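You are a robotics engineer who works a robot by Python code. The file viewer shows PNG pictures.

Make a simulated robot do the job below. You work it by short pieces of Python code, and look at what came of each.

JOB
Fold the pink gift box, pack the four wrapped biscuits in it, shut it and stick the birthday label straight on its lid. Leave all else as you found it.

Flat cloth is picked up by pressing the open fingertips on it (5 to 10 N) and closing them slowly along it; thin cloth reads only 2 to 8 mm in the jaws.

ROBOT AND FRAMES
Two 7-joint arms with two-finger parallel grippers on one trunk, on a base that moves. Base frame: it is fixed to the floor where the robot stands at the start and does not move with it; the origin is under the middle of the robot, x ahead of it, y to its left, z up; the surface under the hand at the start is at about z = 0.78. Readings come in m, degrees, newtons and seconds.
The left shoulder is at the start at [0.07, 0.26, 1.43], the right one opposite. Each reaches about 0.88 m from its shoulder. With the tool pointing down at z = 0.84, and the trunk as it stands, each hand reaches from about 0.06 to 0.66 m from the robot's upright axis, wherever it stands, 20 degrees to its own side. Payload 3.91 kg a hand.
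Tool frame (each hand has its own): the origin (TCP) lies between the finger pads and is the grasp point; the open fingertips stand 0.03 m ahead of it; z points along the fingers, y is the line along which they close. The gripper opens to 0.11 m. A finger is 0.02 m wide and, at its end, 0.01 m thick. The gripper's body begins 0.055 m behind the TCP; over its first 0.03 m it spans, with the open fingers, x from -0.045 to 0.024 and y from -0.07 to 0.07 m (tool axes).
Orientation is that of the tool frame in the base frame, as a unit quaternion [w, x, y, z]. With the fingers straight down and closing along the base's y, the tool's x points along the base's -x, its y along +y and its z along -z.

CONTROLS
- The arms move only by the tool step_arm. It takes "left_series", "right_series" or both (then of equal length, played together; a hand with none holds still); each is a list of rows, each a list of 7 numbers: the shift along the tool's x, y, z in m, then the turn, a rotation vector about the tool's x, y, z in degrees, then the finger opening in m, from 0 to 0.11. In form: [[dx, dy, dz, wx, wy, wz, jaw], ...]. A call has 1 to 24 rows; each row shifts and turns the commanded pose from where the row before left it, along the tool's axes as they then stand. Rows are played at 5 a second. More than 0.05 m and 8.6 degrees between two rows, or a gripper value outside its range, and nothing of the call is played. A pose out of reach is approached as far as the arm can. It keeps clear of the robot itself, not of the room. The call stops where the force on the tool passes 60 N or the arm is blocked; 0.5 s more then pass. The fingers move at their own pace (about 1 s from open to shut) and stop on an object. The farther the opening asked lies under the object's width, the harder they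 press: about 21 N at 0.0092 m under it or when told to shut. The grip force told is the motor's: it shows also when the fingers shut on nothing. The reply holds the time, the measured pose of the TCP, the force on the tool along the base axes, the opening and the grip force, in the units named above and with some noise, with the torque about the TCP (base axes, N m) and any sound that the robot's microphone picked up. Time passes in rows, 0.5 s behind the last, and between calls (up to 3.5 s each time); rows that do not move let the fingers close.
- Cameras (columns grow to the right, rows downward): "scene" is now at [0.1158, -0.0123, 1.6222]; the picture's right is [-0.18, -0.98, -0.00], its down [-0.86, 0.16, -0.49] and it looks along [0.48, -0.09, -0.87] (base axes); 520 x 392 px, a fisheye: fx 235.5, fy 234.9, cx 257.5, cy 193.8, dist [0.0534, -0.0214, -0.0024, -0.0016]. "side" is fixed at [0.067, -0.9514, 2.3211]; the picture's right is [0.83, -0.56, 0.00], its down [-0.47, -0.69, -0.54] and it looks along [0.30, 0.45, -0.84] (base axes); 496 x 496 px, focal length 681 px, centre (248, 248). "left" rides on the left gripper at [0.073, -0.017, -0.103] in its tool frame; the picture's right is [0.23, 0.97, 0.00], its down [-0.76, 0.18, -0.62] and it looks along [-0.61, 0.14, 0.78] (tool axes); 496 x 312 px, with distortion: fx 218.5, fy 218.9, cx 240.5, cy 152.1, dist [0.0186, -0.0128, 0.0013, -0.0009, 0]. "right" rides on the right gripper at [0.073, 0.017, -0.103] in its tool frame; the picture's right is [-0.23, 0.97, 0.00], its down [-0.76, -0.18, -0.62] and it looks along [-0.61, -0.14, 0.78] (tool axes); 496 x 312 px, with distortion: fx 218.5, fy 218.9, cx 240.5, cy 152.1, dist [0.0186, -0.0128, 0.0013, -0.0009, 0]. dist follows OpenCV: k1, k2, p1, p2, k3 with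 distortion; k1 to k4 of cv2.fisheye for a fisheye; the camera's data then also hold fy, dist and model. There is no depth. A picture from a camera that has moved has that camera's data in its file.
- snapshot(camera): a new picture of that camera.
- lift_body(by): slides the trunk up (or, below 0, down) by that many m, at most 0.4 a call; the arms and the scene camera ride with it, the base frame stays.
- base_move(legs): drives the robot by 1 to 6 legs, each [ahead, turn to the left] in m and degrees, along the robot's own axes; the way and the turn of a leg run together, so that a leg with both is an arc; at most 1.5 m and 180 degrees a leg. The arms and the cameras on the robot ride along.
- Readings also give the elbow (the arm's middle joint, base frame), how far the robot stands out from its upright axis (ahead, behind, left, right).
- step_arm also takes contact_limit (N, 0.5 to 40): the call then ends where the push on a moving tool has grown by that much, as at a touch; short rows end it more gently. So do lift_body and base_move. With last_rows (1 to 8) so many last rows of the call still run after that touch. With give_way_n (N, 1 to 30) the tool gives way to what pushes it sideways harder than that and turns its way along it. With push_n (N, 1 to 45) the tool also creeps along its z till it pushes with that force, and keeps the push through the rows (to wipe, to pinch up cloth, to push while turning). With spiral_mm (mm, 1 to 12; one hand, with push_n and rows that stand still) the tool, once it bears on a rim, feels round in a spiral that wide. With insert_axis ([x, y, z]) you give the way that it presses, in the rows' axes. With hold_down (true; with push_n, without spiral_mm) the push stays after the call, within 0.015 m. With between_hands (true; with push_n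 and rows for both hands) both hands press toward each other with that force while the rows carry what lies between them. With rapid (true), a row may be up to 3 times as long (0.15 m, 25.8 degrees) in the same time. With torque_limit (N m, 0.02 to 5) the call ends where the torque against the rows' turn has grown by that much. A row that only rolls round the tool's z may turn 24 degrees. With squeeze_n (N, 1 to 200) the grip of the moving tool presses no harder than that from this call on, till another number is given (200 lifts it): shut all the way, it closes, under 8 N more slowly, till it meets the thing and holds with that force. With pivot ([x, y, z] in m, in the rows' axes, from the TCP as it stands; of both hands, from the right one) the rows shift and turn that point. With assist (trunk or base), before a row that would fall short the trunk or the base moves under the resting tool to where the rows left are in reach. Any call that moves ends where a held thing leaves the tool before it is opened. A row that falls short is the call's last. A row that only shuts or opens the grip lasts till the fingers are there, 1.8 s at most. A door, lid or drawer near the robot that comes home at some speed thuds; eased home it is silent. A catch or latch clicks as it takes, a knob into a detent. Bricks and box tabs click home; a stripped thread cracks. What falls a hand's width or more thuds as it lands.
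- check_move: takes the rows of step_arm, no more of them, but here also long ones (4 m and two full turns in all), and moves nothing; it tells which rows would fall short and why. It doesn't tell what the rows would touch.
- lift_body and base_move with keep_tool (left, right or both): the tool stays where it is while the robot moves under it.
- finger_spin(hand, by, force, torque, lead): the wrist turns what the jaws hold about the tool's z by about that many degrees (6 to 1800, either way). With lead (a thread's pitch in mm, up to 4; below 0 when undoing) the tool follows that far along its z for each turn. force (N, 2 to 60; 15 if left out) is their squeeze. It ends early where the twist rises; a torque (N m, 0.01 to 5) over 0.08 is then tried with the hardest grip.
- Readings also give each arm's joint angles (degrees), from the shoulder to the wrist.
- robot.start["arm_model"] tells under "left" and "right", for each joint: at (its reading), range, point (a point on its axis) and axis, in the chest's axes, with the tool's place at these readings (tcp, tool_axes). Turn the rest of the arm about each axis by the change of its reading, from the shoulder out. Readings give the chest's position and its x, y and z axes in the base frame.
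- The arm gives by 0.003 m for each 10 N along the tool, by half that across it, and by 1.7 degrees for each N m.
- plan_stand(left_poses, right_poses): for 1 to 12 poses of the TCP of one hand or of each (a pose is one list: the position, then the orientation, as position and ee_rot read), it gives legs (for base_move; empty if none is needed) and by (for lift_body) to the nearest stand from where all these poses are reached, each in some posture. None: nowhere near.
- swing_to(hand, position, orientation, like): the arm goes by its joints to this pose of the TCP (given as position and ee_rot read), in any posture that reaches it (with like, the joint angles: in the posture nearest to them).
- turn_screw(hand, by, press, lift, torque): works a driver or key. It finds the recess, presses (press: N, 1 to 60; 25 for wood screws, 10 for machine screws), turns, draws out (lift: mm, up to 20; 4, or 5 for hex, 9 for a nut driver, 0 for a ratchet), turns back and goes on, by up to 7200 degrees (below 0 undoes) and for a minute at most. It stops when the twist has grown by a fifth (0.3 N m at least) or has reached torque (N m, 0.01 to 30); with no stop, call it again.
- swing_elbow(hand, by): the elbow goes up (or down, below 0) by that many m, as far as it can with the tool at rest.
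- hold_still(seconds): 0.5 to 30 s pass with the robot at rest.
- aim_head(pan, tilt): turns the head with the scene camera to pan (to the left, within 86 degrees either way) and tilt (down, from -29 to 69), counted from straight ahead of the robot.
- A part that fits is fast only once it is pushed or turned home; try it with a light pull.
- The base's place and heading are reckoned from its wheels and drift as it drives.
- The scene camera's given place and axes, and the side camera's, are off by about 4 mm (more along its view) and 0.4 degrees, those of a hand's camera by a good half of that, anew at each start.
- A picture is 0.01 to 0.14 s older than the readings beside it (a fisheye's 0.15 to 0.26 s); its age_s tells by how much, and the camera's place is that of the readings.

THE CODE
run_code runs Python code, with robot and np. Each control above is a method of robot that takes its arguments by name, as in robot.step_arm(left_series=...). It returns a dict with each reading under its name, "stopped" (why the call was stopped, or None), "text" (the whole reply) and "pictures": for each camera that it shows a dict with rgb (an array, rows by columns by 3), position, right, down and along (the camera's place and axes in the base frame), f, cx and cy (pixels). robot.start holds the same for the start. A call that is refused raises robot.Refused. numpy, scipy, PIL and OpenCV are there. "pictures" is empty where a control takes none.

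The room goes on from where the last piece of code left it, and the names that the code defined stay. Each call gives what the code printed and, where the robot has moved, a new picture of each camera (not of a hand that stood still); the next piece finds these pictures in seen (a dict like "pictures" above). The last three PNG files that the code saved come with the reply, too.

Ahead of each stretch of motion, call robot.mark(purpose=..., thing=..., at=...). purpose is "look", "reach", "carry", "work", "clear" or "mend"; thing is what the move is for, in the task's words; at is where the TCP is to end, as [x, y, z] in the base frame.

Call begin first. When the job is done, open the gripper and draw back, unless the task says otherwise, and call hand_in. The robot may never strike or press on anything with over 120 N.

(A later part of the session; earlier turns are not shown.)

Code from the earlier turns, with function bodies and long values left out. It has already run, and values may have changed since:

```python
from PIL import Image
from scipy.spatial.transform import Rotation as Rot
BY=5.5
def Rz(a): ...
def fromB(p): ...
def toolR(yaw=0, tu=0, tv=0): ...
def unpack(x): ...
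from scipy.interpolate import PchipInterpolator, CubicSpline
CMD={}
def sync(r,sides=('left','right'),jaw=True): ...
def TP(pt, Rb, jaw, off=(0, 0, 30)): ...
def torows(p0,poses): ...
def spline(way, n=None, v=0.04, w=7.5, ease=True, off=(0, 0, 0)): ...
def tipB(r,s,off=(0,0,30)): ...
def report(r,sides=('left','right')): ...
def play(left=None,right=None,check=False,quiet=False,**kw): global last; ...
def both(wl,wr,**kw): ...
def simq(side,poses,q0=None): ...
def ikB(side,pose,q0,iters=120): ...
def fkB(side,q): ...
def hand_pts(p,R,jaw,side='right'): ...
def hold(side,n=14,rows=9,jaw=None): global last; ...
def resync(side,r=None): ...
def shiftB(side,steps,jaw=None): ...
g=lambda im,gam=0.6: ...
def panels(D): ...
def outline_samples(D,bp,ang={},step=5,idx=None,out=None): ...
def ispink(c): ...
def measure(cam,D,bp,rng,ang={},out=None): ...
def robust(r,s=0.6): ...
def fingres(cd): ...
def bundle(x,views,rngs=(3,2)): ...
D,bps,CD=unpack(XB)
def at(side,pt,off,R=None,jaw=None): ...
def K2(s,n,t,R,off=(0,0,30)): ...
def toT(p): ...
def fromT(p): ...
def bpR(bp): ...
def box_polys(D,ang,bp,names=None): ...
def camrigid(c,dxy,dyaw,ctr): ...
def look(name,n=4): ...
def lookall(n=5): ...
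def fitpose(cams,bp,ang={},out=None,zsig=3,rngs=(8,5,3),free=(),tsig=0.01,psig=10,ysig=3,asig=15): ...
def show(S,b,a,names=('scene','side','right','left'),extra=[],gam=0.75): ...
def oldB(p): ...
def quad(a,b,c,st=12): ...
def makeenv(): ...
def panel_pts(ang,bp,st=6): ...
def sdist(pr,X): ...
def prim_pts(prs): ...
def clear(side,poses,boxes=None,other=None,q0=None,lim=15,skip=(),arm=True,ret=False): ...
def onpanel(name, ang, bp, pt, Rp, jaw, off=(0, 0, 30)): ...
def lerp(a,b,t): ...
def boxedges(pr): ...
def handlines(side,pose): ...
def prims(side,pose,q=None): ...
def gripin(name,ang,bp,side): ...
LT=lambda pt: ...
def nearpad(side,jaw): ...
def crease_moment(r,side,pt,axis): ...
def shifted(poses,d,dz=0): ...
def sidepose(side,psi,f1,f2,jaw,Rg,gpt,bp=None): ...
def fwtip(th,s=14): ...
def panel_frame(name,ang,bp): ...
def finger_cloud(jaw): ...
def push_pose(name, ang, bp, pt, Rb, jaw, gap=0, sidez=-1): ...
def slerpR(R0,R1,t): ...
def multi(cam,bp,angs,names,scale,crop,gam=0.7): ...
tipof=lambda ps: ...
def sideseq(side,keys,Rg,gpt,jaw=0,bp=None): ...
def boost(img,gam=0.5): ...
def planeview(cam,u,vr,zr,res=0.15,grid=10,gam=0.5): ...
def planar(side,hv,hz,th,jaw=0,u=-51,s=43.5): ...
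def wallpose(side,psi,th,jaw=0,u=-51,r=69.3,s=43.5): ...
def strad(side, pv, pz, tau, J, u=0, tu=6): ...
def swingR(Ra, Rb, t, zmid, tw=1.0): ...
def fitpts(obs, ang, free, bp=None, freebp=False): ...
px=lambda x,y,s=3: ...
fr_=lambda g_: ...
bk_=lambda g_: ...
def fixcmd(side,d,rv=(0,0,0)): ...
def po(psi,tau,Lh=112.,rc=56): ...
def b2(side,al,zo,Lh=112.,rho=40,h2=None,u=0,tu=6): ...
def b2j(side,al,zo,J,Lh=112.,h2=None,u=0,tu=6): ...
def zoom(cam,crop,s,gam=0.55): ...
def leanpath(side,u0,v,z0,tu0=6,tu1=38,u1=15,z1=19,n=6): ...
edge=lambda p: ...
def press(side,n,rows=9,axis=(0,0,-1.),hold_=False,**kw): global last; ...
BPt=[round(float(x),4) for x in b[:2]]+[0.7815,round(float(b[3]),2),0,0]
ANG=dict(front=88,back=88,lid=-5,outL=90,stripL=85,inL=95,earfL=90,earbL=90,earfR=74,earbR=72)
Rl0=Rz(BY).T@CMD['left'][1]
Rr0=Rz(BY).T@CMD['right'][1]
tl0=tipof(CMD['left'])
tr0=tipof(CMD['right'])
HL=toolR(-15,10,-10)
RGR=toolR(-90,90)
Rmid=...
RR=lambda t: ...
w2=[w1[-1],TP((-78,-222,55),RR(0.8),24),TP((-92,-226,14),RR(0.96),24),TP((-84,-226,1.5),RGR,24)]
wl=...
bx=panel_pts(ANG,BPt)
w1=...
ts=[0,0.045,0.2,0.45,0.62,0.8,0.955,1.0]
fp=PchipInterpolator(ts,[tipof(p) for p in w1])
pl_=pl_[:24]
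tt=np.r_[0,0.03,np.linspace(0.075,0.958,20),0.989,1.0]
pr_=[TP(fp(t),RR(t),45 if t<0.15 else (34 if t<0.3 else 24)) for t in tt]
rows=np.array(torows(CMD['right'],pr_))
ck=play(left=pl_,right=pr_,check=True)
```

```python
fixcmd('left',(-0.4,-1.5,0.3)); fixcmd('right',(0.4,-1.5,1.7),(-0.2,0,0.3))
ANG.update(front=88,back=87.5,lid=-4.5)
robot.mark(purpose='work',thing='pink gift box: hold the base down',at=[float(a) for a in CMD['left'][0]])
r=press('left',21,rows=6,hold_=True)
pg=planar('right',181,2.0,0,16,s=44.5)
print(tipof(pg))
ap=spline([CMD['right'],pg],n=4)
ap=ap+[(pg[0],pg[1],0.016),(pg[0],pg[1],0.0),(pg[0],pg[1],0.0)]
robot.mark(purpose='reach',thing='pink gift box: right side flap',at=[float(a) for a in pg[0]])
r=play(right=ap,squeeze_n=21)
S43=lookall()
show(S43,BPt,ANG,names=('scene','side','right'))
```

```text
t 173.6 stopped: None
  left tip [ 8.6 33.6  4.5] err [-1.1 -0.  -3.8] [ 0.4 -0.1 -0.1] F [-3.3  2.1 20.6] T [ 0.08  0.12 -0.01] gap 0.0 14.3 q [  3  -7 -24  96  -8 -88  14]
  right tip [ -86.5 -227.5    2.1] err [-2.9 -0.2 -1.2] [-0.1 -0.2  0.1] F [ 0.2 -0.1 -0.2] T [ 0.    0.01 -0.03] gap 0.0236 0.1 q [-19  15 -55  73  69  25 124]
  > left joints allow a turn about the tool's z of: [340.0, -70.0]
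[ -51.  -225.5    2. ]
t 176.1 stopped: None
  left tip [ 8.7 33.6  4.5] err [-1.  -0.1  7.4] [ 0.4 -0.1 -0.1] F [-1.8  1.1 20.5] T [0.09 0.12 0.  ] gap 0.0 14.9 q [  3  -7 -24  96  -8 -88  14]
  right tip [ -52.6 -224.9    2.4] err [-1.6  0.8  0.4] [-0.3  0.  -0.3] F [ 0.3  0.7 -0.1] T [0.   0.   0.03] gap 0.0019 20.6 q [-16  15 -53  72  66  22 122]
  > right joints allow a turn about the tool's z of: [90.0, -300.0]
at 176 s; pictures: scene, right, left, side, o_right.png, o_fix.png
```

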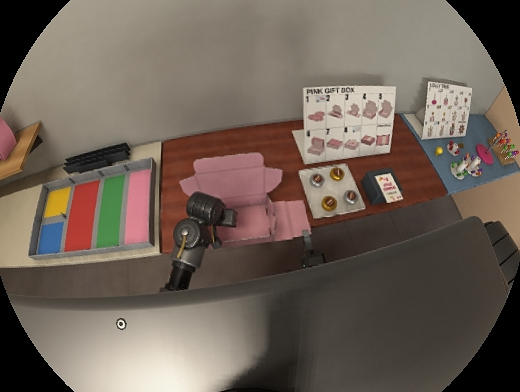

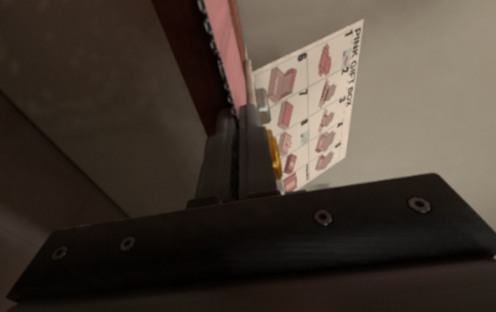

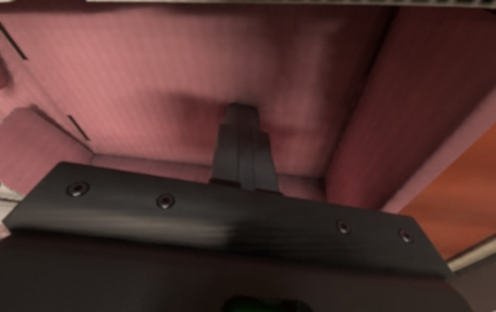

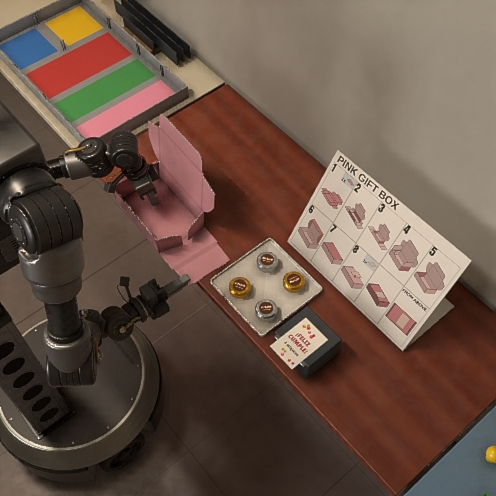

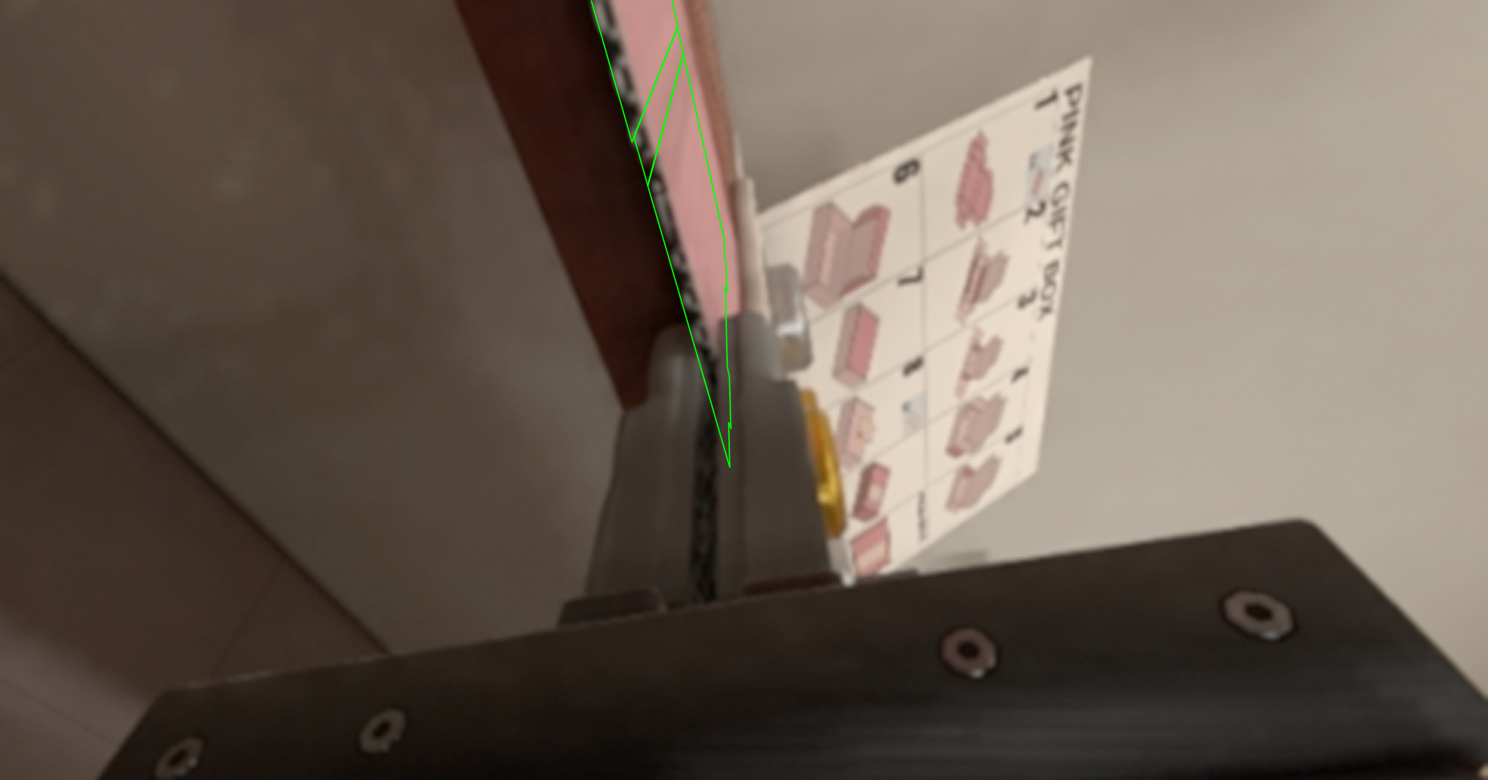

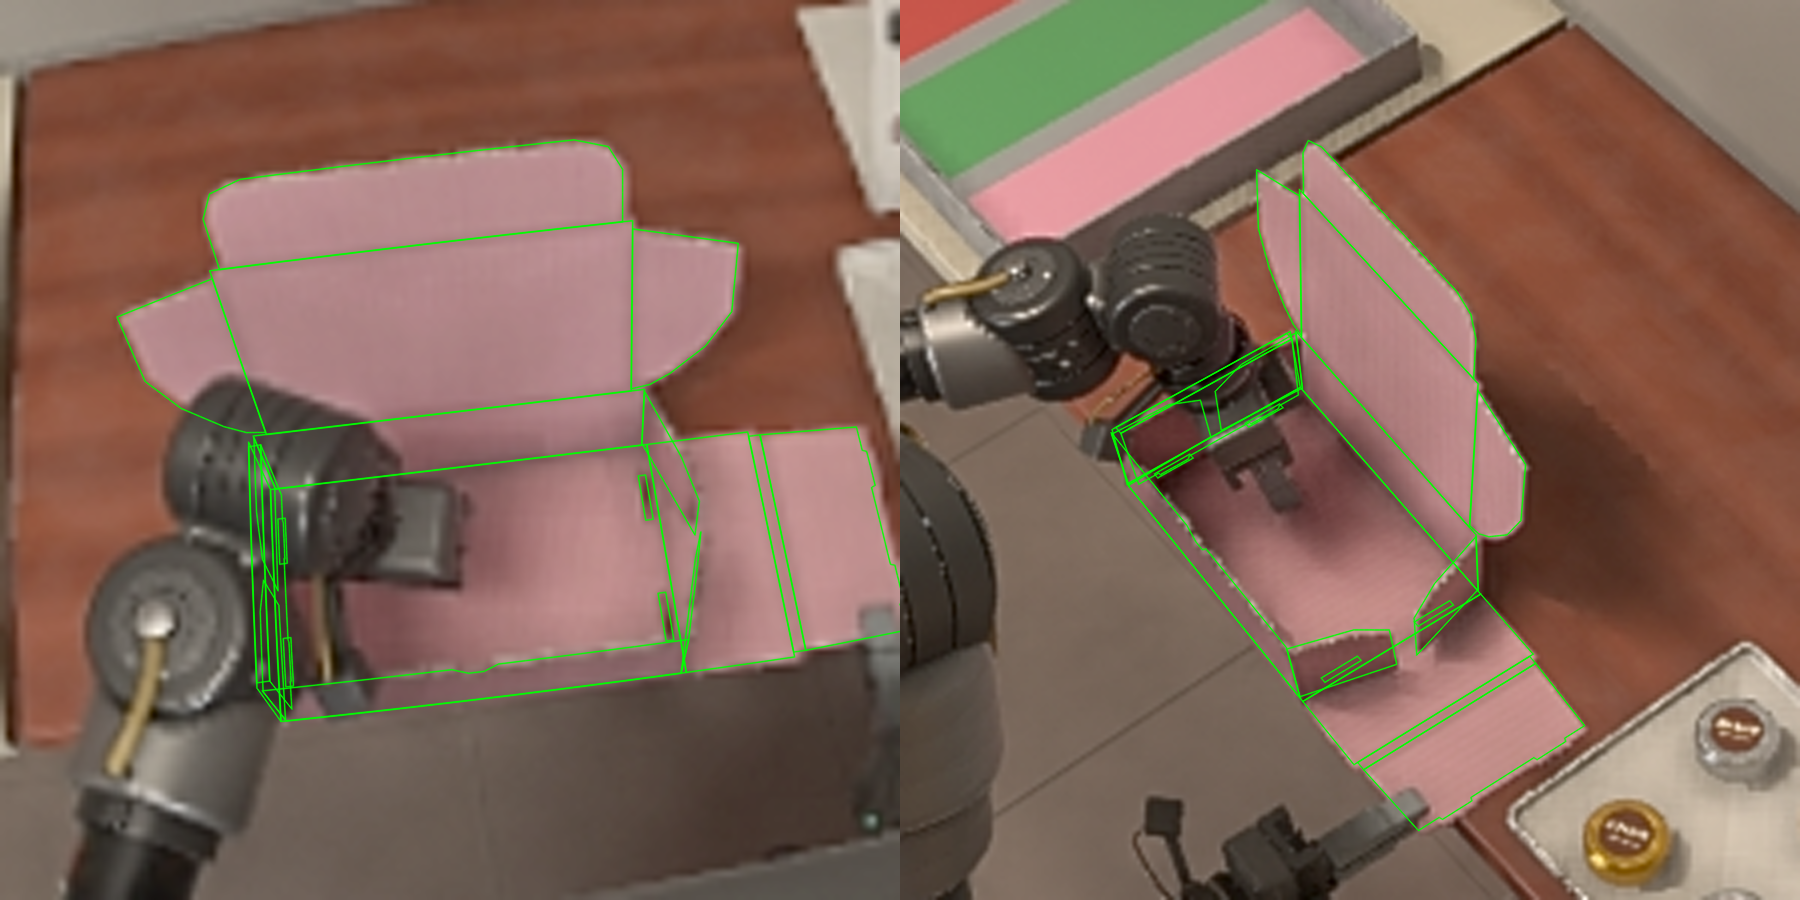

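```python
th=[3,10,18,26.4,34.8,43.2,51.6,60,68.4,76.8,85.2,93.6,102,110.4,118.8,127.2,135.6,143.5,150.5,155,156]
sq=[planar('right',np.interp(t,[0,90,156],[181,180.5,180.3]),np.interp(t,[0,60,156],[2.2,4,4.5]),t,0,s=44.5) for t in th]
ks=[(5,152),(9,145),(15,138),(22,133),(30,131),(39,133),(48,137),(57,142),(66,147),(74,152),(80,156),(83,158)]
sq2=[wallpose('right',a,b,r=68,s=44.5) for a,b in ks]
angs=[dict(ANG,outR=2,stripR=2,inR=t-4) for t in th]+[dict(ANG,outR=a,stripR=3,inR=b-a-3,earfR=max(74,a),earbR=max(74,a)) for a,b in ks]
clear('right',sq+sq2,boxes=lambda i:panel_pts(angs[i],BPt),lim=16,skip=('inR',))
ck=play(right=sq+sq2,check=True)
if 'every row' in ck['text']:
    robot.mark(purpose='work',thing='pink gift box: crease the right inner wall',at=[float(a) for a in sq[-1][0]])
    r=play(right=sq)
    S44=lookall(6)
    Image.fromarray(planeview(S44['right'],-71,(-95,-200),(-15,65),0.09)).save('z2.png')
    show(S44,BPt,angs[len(th)-1],names=('scene','side'))
```

```text
right 33 rows; near: F+/front 1@32, F+/outR 1@20, F+/earfR 4@28, f+/outR 8@20, f-/table 8@0, f+/front 8@32, f+/table 9@0, f+/earfR 9@20, f-/earfR 13@20, F+/base 14@20, F-/outR 16@20
   q end [-21   1 -50  90  54  22 -66] min margin 23 max err 0.0000
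33 rows: every row is in reach
t 180.6 stopped: None
  left tip [ 9.  34.1  4.5] err [-0.7  0.3  7.4] [ 0.6 -0.2 -0.1] F [-1.   4.8 20.4] T [ 0.16  0.1  -0.07] gap 0.0 14.3 q [  3  -7 -24  96  -8 -88  14]
  right tip [ -52.6 -146.1   23. ] err [-1.6 -6.3  0.2] [-0.8 -0.3 -0.4] F [ -3.  -11.5   1.5] T [-0.16 -0.02 -0.08] gap 0.0021 21.1 q [-14   8 -59  74  69  20 -43]
  > right joints allow a turn about the tool's z of: [210.0, -130.0]
at 181 s; pictures: scene, right, side, z2.png, o_fix.png
```

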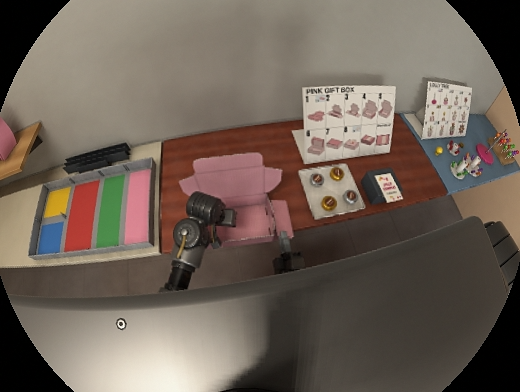

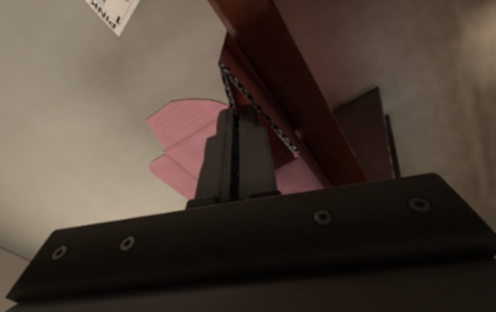

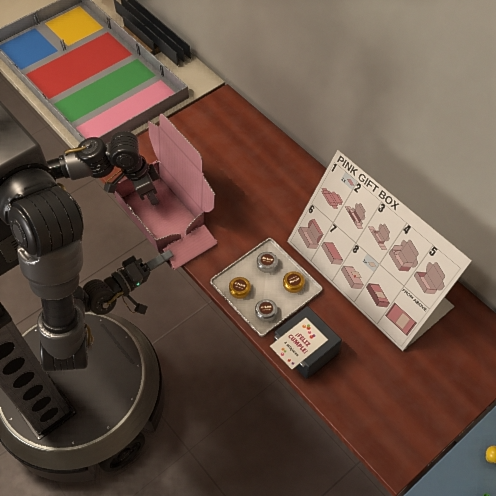

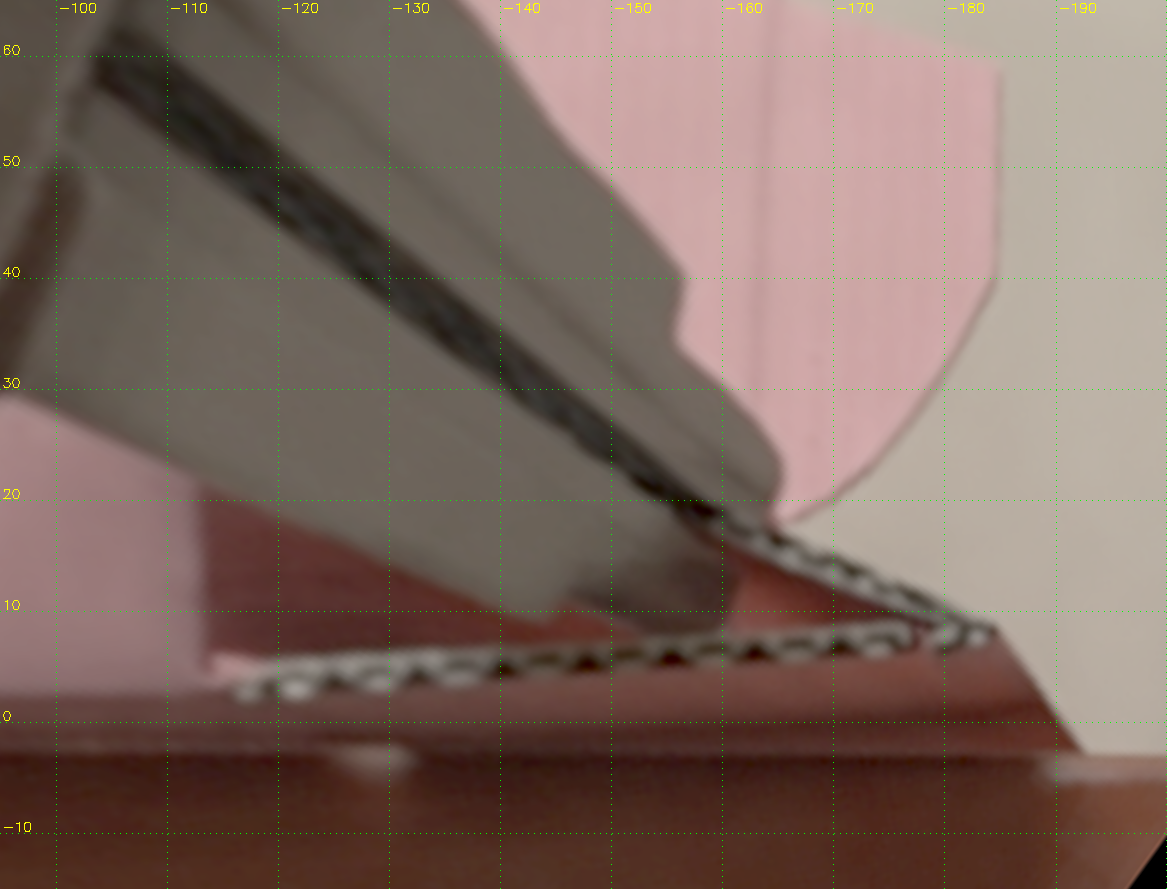

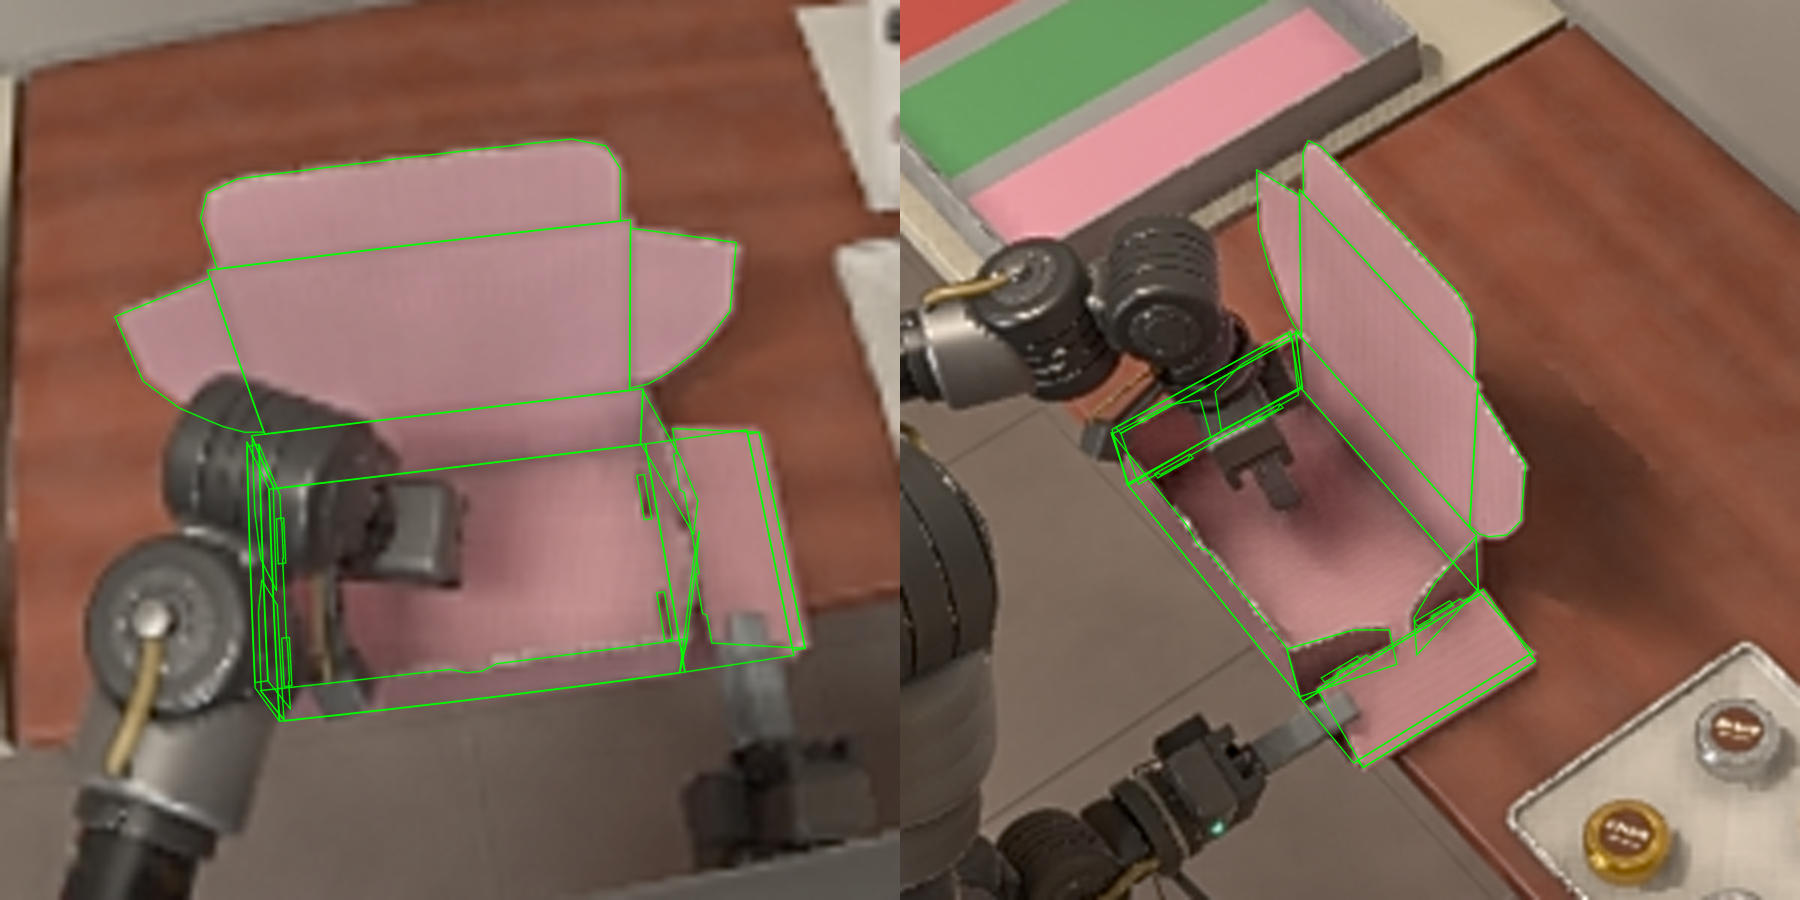

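```python
def wallpose(side,psi,th,jaw=0,u=-51,r=68.5,s=41.3,Lh=115,z0=2.3):
    return planar(side,Lh+r*np.cos(np.radians(psi)),z0+r*np.sin(np.radians(psi)),th,jaw,u,s)
ks=[(6,152),(10,145),(16,138),(23,133),(31,131),(39,132),(48,135),(57,139),(66,144),(74,149),(80,152),(83,153)]
sq2=[wallpose('right',a,b,u=-51.5) for a,b in ks]
print([tipof(p).round(0) for p in sq2])
angs=[dict(ANG,outR=a,stripR=3,inR=b-a-3,earfR=max(74,a),earbR=max(74,a)) for a,b in ks]
clear('right',sq2,boxes=lambda i:panel_pts(angs[i],BPt),lim=16,skip=('inR',))
robot.mark(purpose='work',thing='pink gift box: raise the right side wall',at=[float(a) for a in sq2[-1][0]])
r=play(right=sq2)
S45=lookall(6)
Image.fromarray(planeview(S45['right'],-71,(-50,-170),(-15,110),0.12)).save('z2.png')
show(S45,BPt,angs[-1],names=('scene','side'))
```

```text
[array([ -52., -147.,   29.]), array([ -51., -149.,   38.]), array([ -52., -150.,   49.]), array([ -51., -150.,   59.]), array([ -51., -147.,   69.]), array([ -51., -141.,   76.]), array([ -51., -132.,   82.]), array([ -52., -121.,   87.]), array([ -52., -109.,   89.]), array([-52., -98.,  89.]), array([-51., -90.,  89.]), array([-52., -87.,  89.])]
right 12 rows; near: F+/front 4@8, F+/outR 4@0, F+/earfR 6@8, f+/outR 11@0, f+/front 11@8, f+/earfR 12@7
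   q end [-22   2 -51  92  54  21 -61] min margin 21 max err 0.0000
t 183.5 stopped: None
  left tip [ 9.  34.1  4.5] err [-0.6  0.3  7.4] [ 0.5 -0.  -0.1] F [-2.4  3.2 20.8] T [0.16 0.13 0.03] gap 0.0 14.4 q [  3  -7 -24  96  -8 -88  14]
  right tip [-50.6 -89.1  89.2] err [ 0.9 -2.4  0.2] [ 0.1 -0.  -0.2] F [ 2.4 -0.9  1.6] T [-0.06  0.09 -0.28] gap 0.0021 21.5 q [-16   6 -62  89  67  15 -56]
  > right joints allow a turn about the tool's z of: [210.0, -120.0]
at 184 s; pictures: scene, right, side, z2.png, o_fix.png
```

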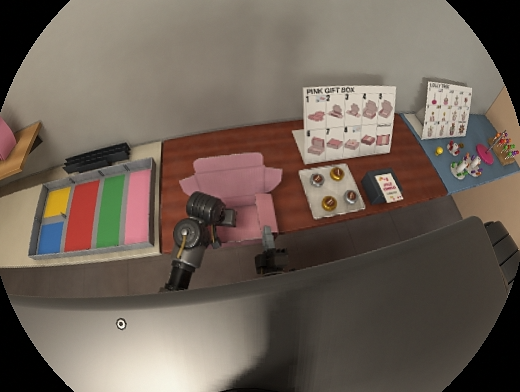

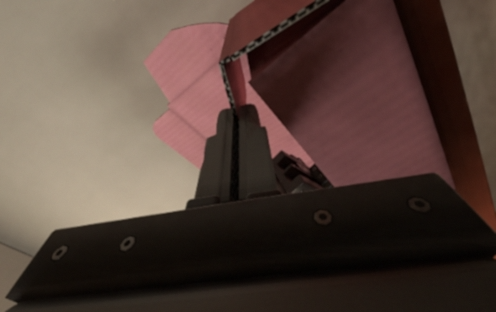

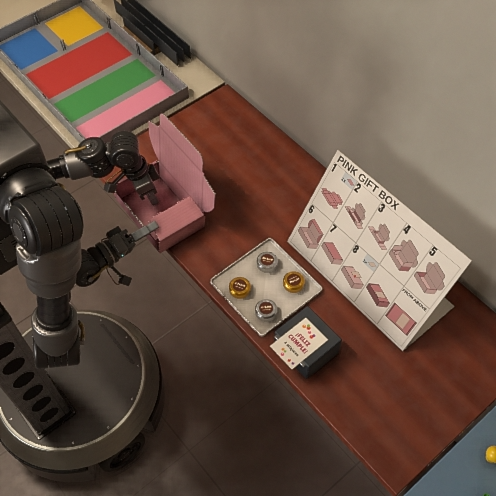

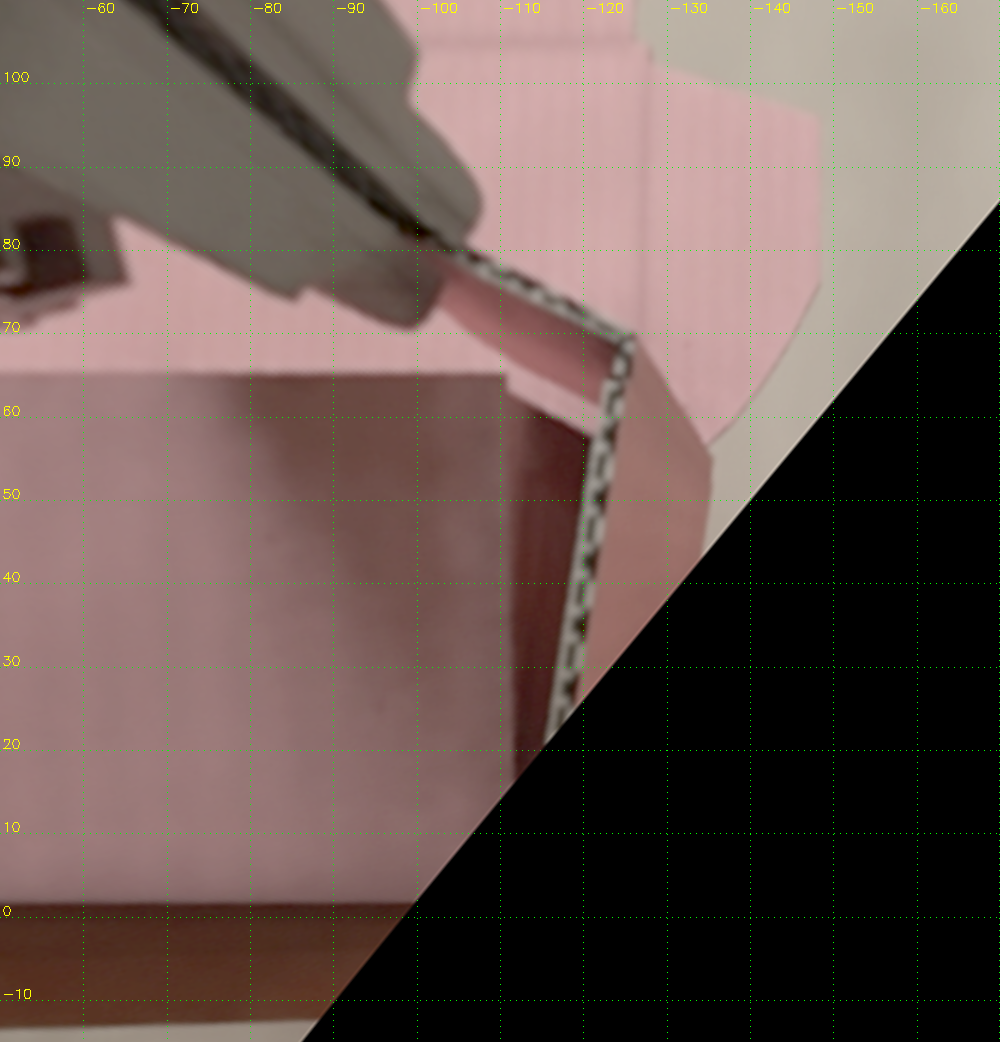

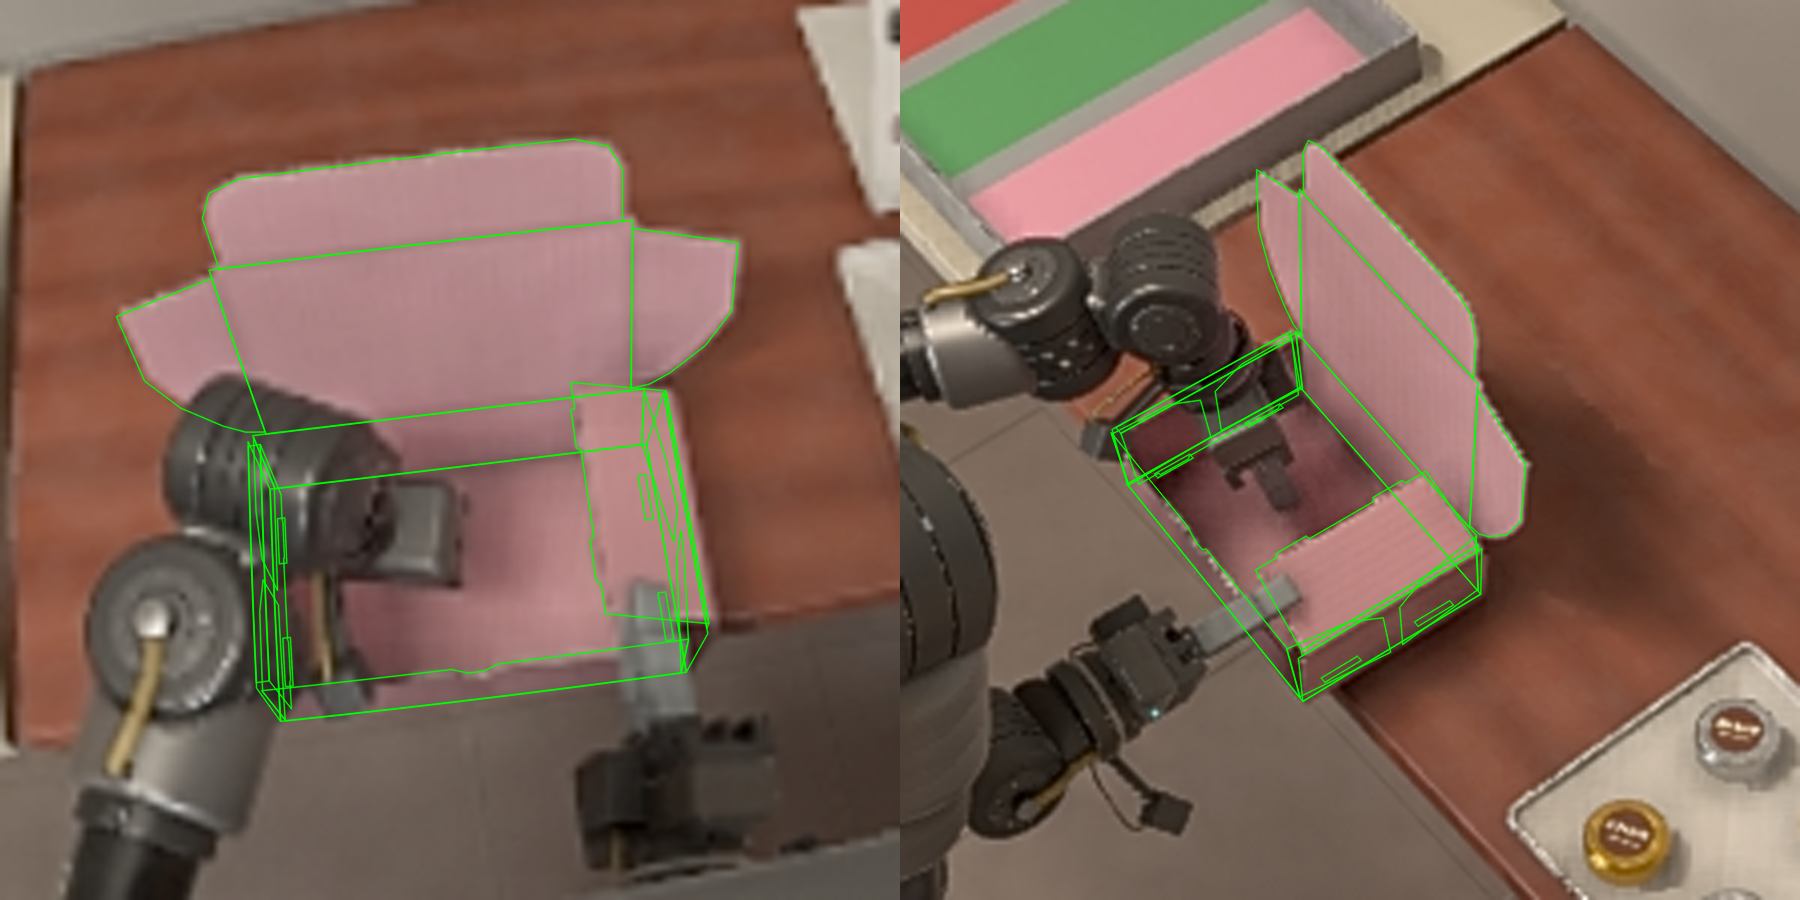

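```python
p0=CMD['right']; Rb0=Rz(BY).T@p0[1]; t0=tipof(p0); RT=toolR(0,6,38); m=np.array([1,-1,1])
RR=lambda t: swingR(Rb0,RT,t,(0.67,0.6,-0.43))
pv,pz=po(30,38,113.6,55)
a0=strad('right',pv+6,pz,38,88,u=8)
r1=TP(t0+[-3,-2,4.5],Rb0,13); r2=TP(t0+[-14,-3,6],Rb0,16)
way=[r2,TP(t0+[-25,-6,12],RR(0.04),20),TP(m*(-70,105,125),RR(0.25),36),TP(m*(-46,128,140),RR(0.52),56),TP(m*(-16,156,130),RR(0.8),80),strad('right',pv+38,pz+42,38,88,u=6),a0]
# even out the turn over the rows
sp=spline(way,n=22,off=(0,0,30),ease=(0,1),v=0.03)
tr=[r1,r2]+sp
rows=np.array(torows(CMD['right'],tr)); print(np.linalg.norm(rows[:,:3],axis=1).round(3),np.linalg.norm(rows[:,3:6],axis=1).round(1))
for a in (dict(ANG,outR=30,inR=76,earfR=85,earbR=85),dict(ANG,outR=40,inR=78,earfR=85,earbR=85)):
    qs=clear('right',tr,boxes=panel_pts(a,BPt),lim=22)
ck=play(right=tr,check=True)
```

```text
[0.006 0.011 0.015 0.009 0.009 0.009 0.008 0.008 0.01  0.01  0.01  0.01
 0.009 0.01  0.01  0.01  0.009 0.009 0.012 0.014 0.014 0.02  0.024 0.011] [0.  0.  7.4 7.4 7.5 7.5 7.3 7.3 7.6 7.7 7.6 7.2 6.9 7.5 7.9 7.8 7.3 7.3
 9.6 8.9 4.8 0.2 0.  0. ]
right 24 rows; near: F+/front 3@0, f-/stripR 6@23, f-/inR 7@23, f-/outR 9@23, f+/front 10@0, F-/inR 11@23, F-/stripR 12@23, f-/table 16@23, F-/outR 19@23
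   q end [ 31  43 -62 104 -48 -17 125] min margin 14 max err 0.0000
right 24 rows; near: F+/front 3@0, f+/front 10@0, f+/inR 13@21, F+/inR 15@22, f-/table 16@23, f-/stripR 18@23, f-/inR 18@23, F-/stripR 19@23, F-/inR 19@23, f-/outR 19@23
   q end [ 31  43 -62 104 -48 -17 125] min margin 14 max err 0.0000
24 rows: every row is in reach
at 184 s; pictures: scene, side
```

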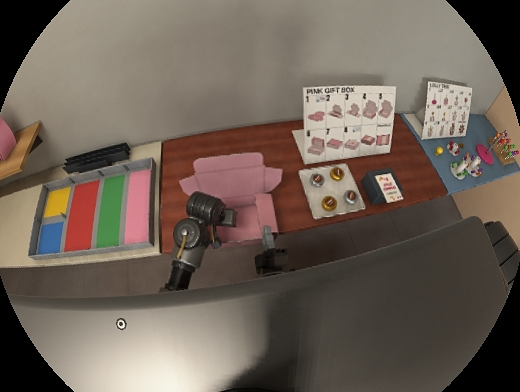

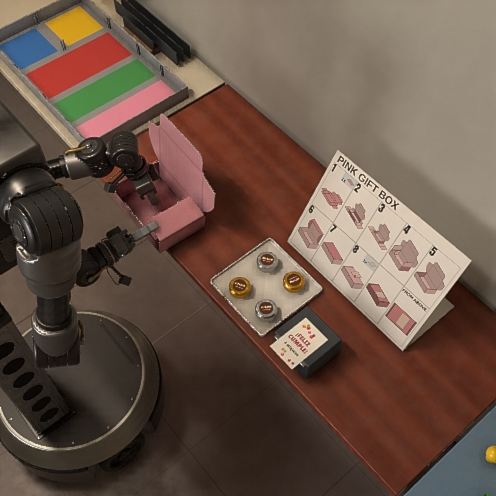

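```python
def flow(ts,tips,Rf,jaws,tt):
    fp=PchipInterpolator(ts,np.array(tips,float)); fj=PchipInterpolator(ts,jaws)
    return [TP(fp(t),Rf(t),float(fj(t))) for t in tt]
def limits(side,p):
    rows=np.array(torows(CMD[side],p)); a,b=np.linalg.norm(rows[:,:3],axis=1).max(),np.linalg.norm(rows[:,3:6],axis=1).max()
    print(side,len(p),'rows, max step %.3f m %.1f deg'%(a,b)); return a<0.0499 and b<8.59
r1=TP(t0+[-3,-2,5],Rb0,10); r2=TP(t0+[-14,-3,7],Rb0,16)
pb=strad('right',pv+36,pz+40,38,88,u=6)
ts=[0,0.05,0.25,0.52,0.78,0.95,1.12]
tips=[tipof(r2),t0+[-25,-6,12],m*(-70,105,125),m*(-46,128,140),m*(-16,156,130),tipof(pb),tipof(a0)]
tt=np.r_[np.linspace(0.045,1.0,19),1.06,1.105,1.12]
tr=[r1,r2]+flow(ts,tips,lambda t:RR(min(t,1)),[16,20,36,56,82,88,88],tt)
ok=limits('right',tr)
for a in (dict(ANG,outR=30,inR=76,earfR=85,earbR=85),dict(ANG,outR=40,inR=78,earfR=85,earbR=85)):
    qs=clear('right',tr,boxes=panel_pts(a,BPt),lim=15)
ck=play(right=tr,check=True)
if ok and 'every row' in ck['text']:
    robot.mark(purpose='reach',thing='pink gift box: right side wall, to roll its inner wall in',at=[float(a) for a in a0[0]])
    r=play(right=tr)
    S46=lookall(6)
    show(S46,BPt,dict(ANG,outR=33,inR=76,earfR=85,earbR=85),names=('scene','side','right'))
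```

```text
right 24 rows, max step 0.018 m 8.4 deg
right 24 rows; near: F+/front 5@0, f-/stripR 6@23, f-/inR 7@23, f-/outR 9@23, F-/inR 11@23, f+/front 11@1, F-/stripR 12@23
   q end [ 31  43 -61 104 -48 -17 124] min margin 14 max err 0.0000
right 24 rows; near: F+/front 5@0, f+/front 11@1, f+/inR 12@21, F+/inR 12@21
   q end [ 31  43 -61 104 -48 -17 124] min margin 14 max err 0.0000
24 rows: every row is in reach
t 188.9 stopped: None
  left tip [ 8.5 33.7  4.5] err [-1.1  0.1  7.4] [ 0.3 -0.  -0.1] F [-2.   2.3 20.2] T [ 0.11  0.12 -0.04] gap 0.0 14.8 q [  3  -7 -23  96  -8 -89  14]
  right tip [   8.7 -139.    50.7] err [ 0.5 -2.7  1.1] [-0.  -0.4  0.1] F [ 0.5  0.5 -0.2] T [-0.02  0.   -0.06] gap 0.0882 0.1 q [ 38  46 -72 105 -41 -15 127]
  > right joints allow a turn about the tool's z of: [50.0, -310.0]
at 189 s; pictures: scene, right, side, o_right.png, o_fix.png
```

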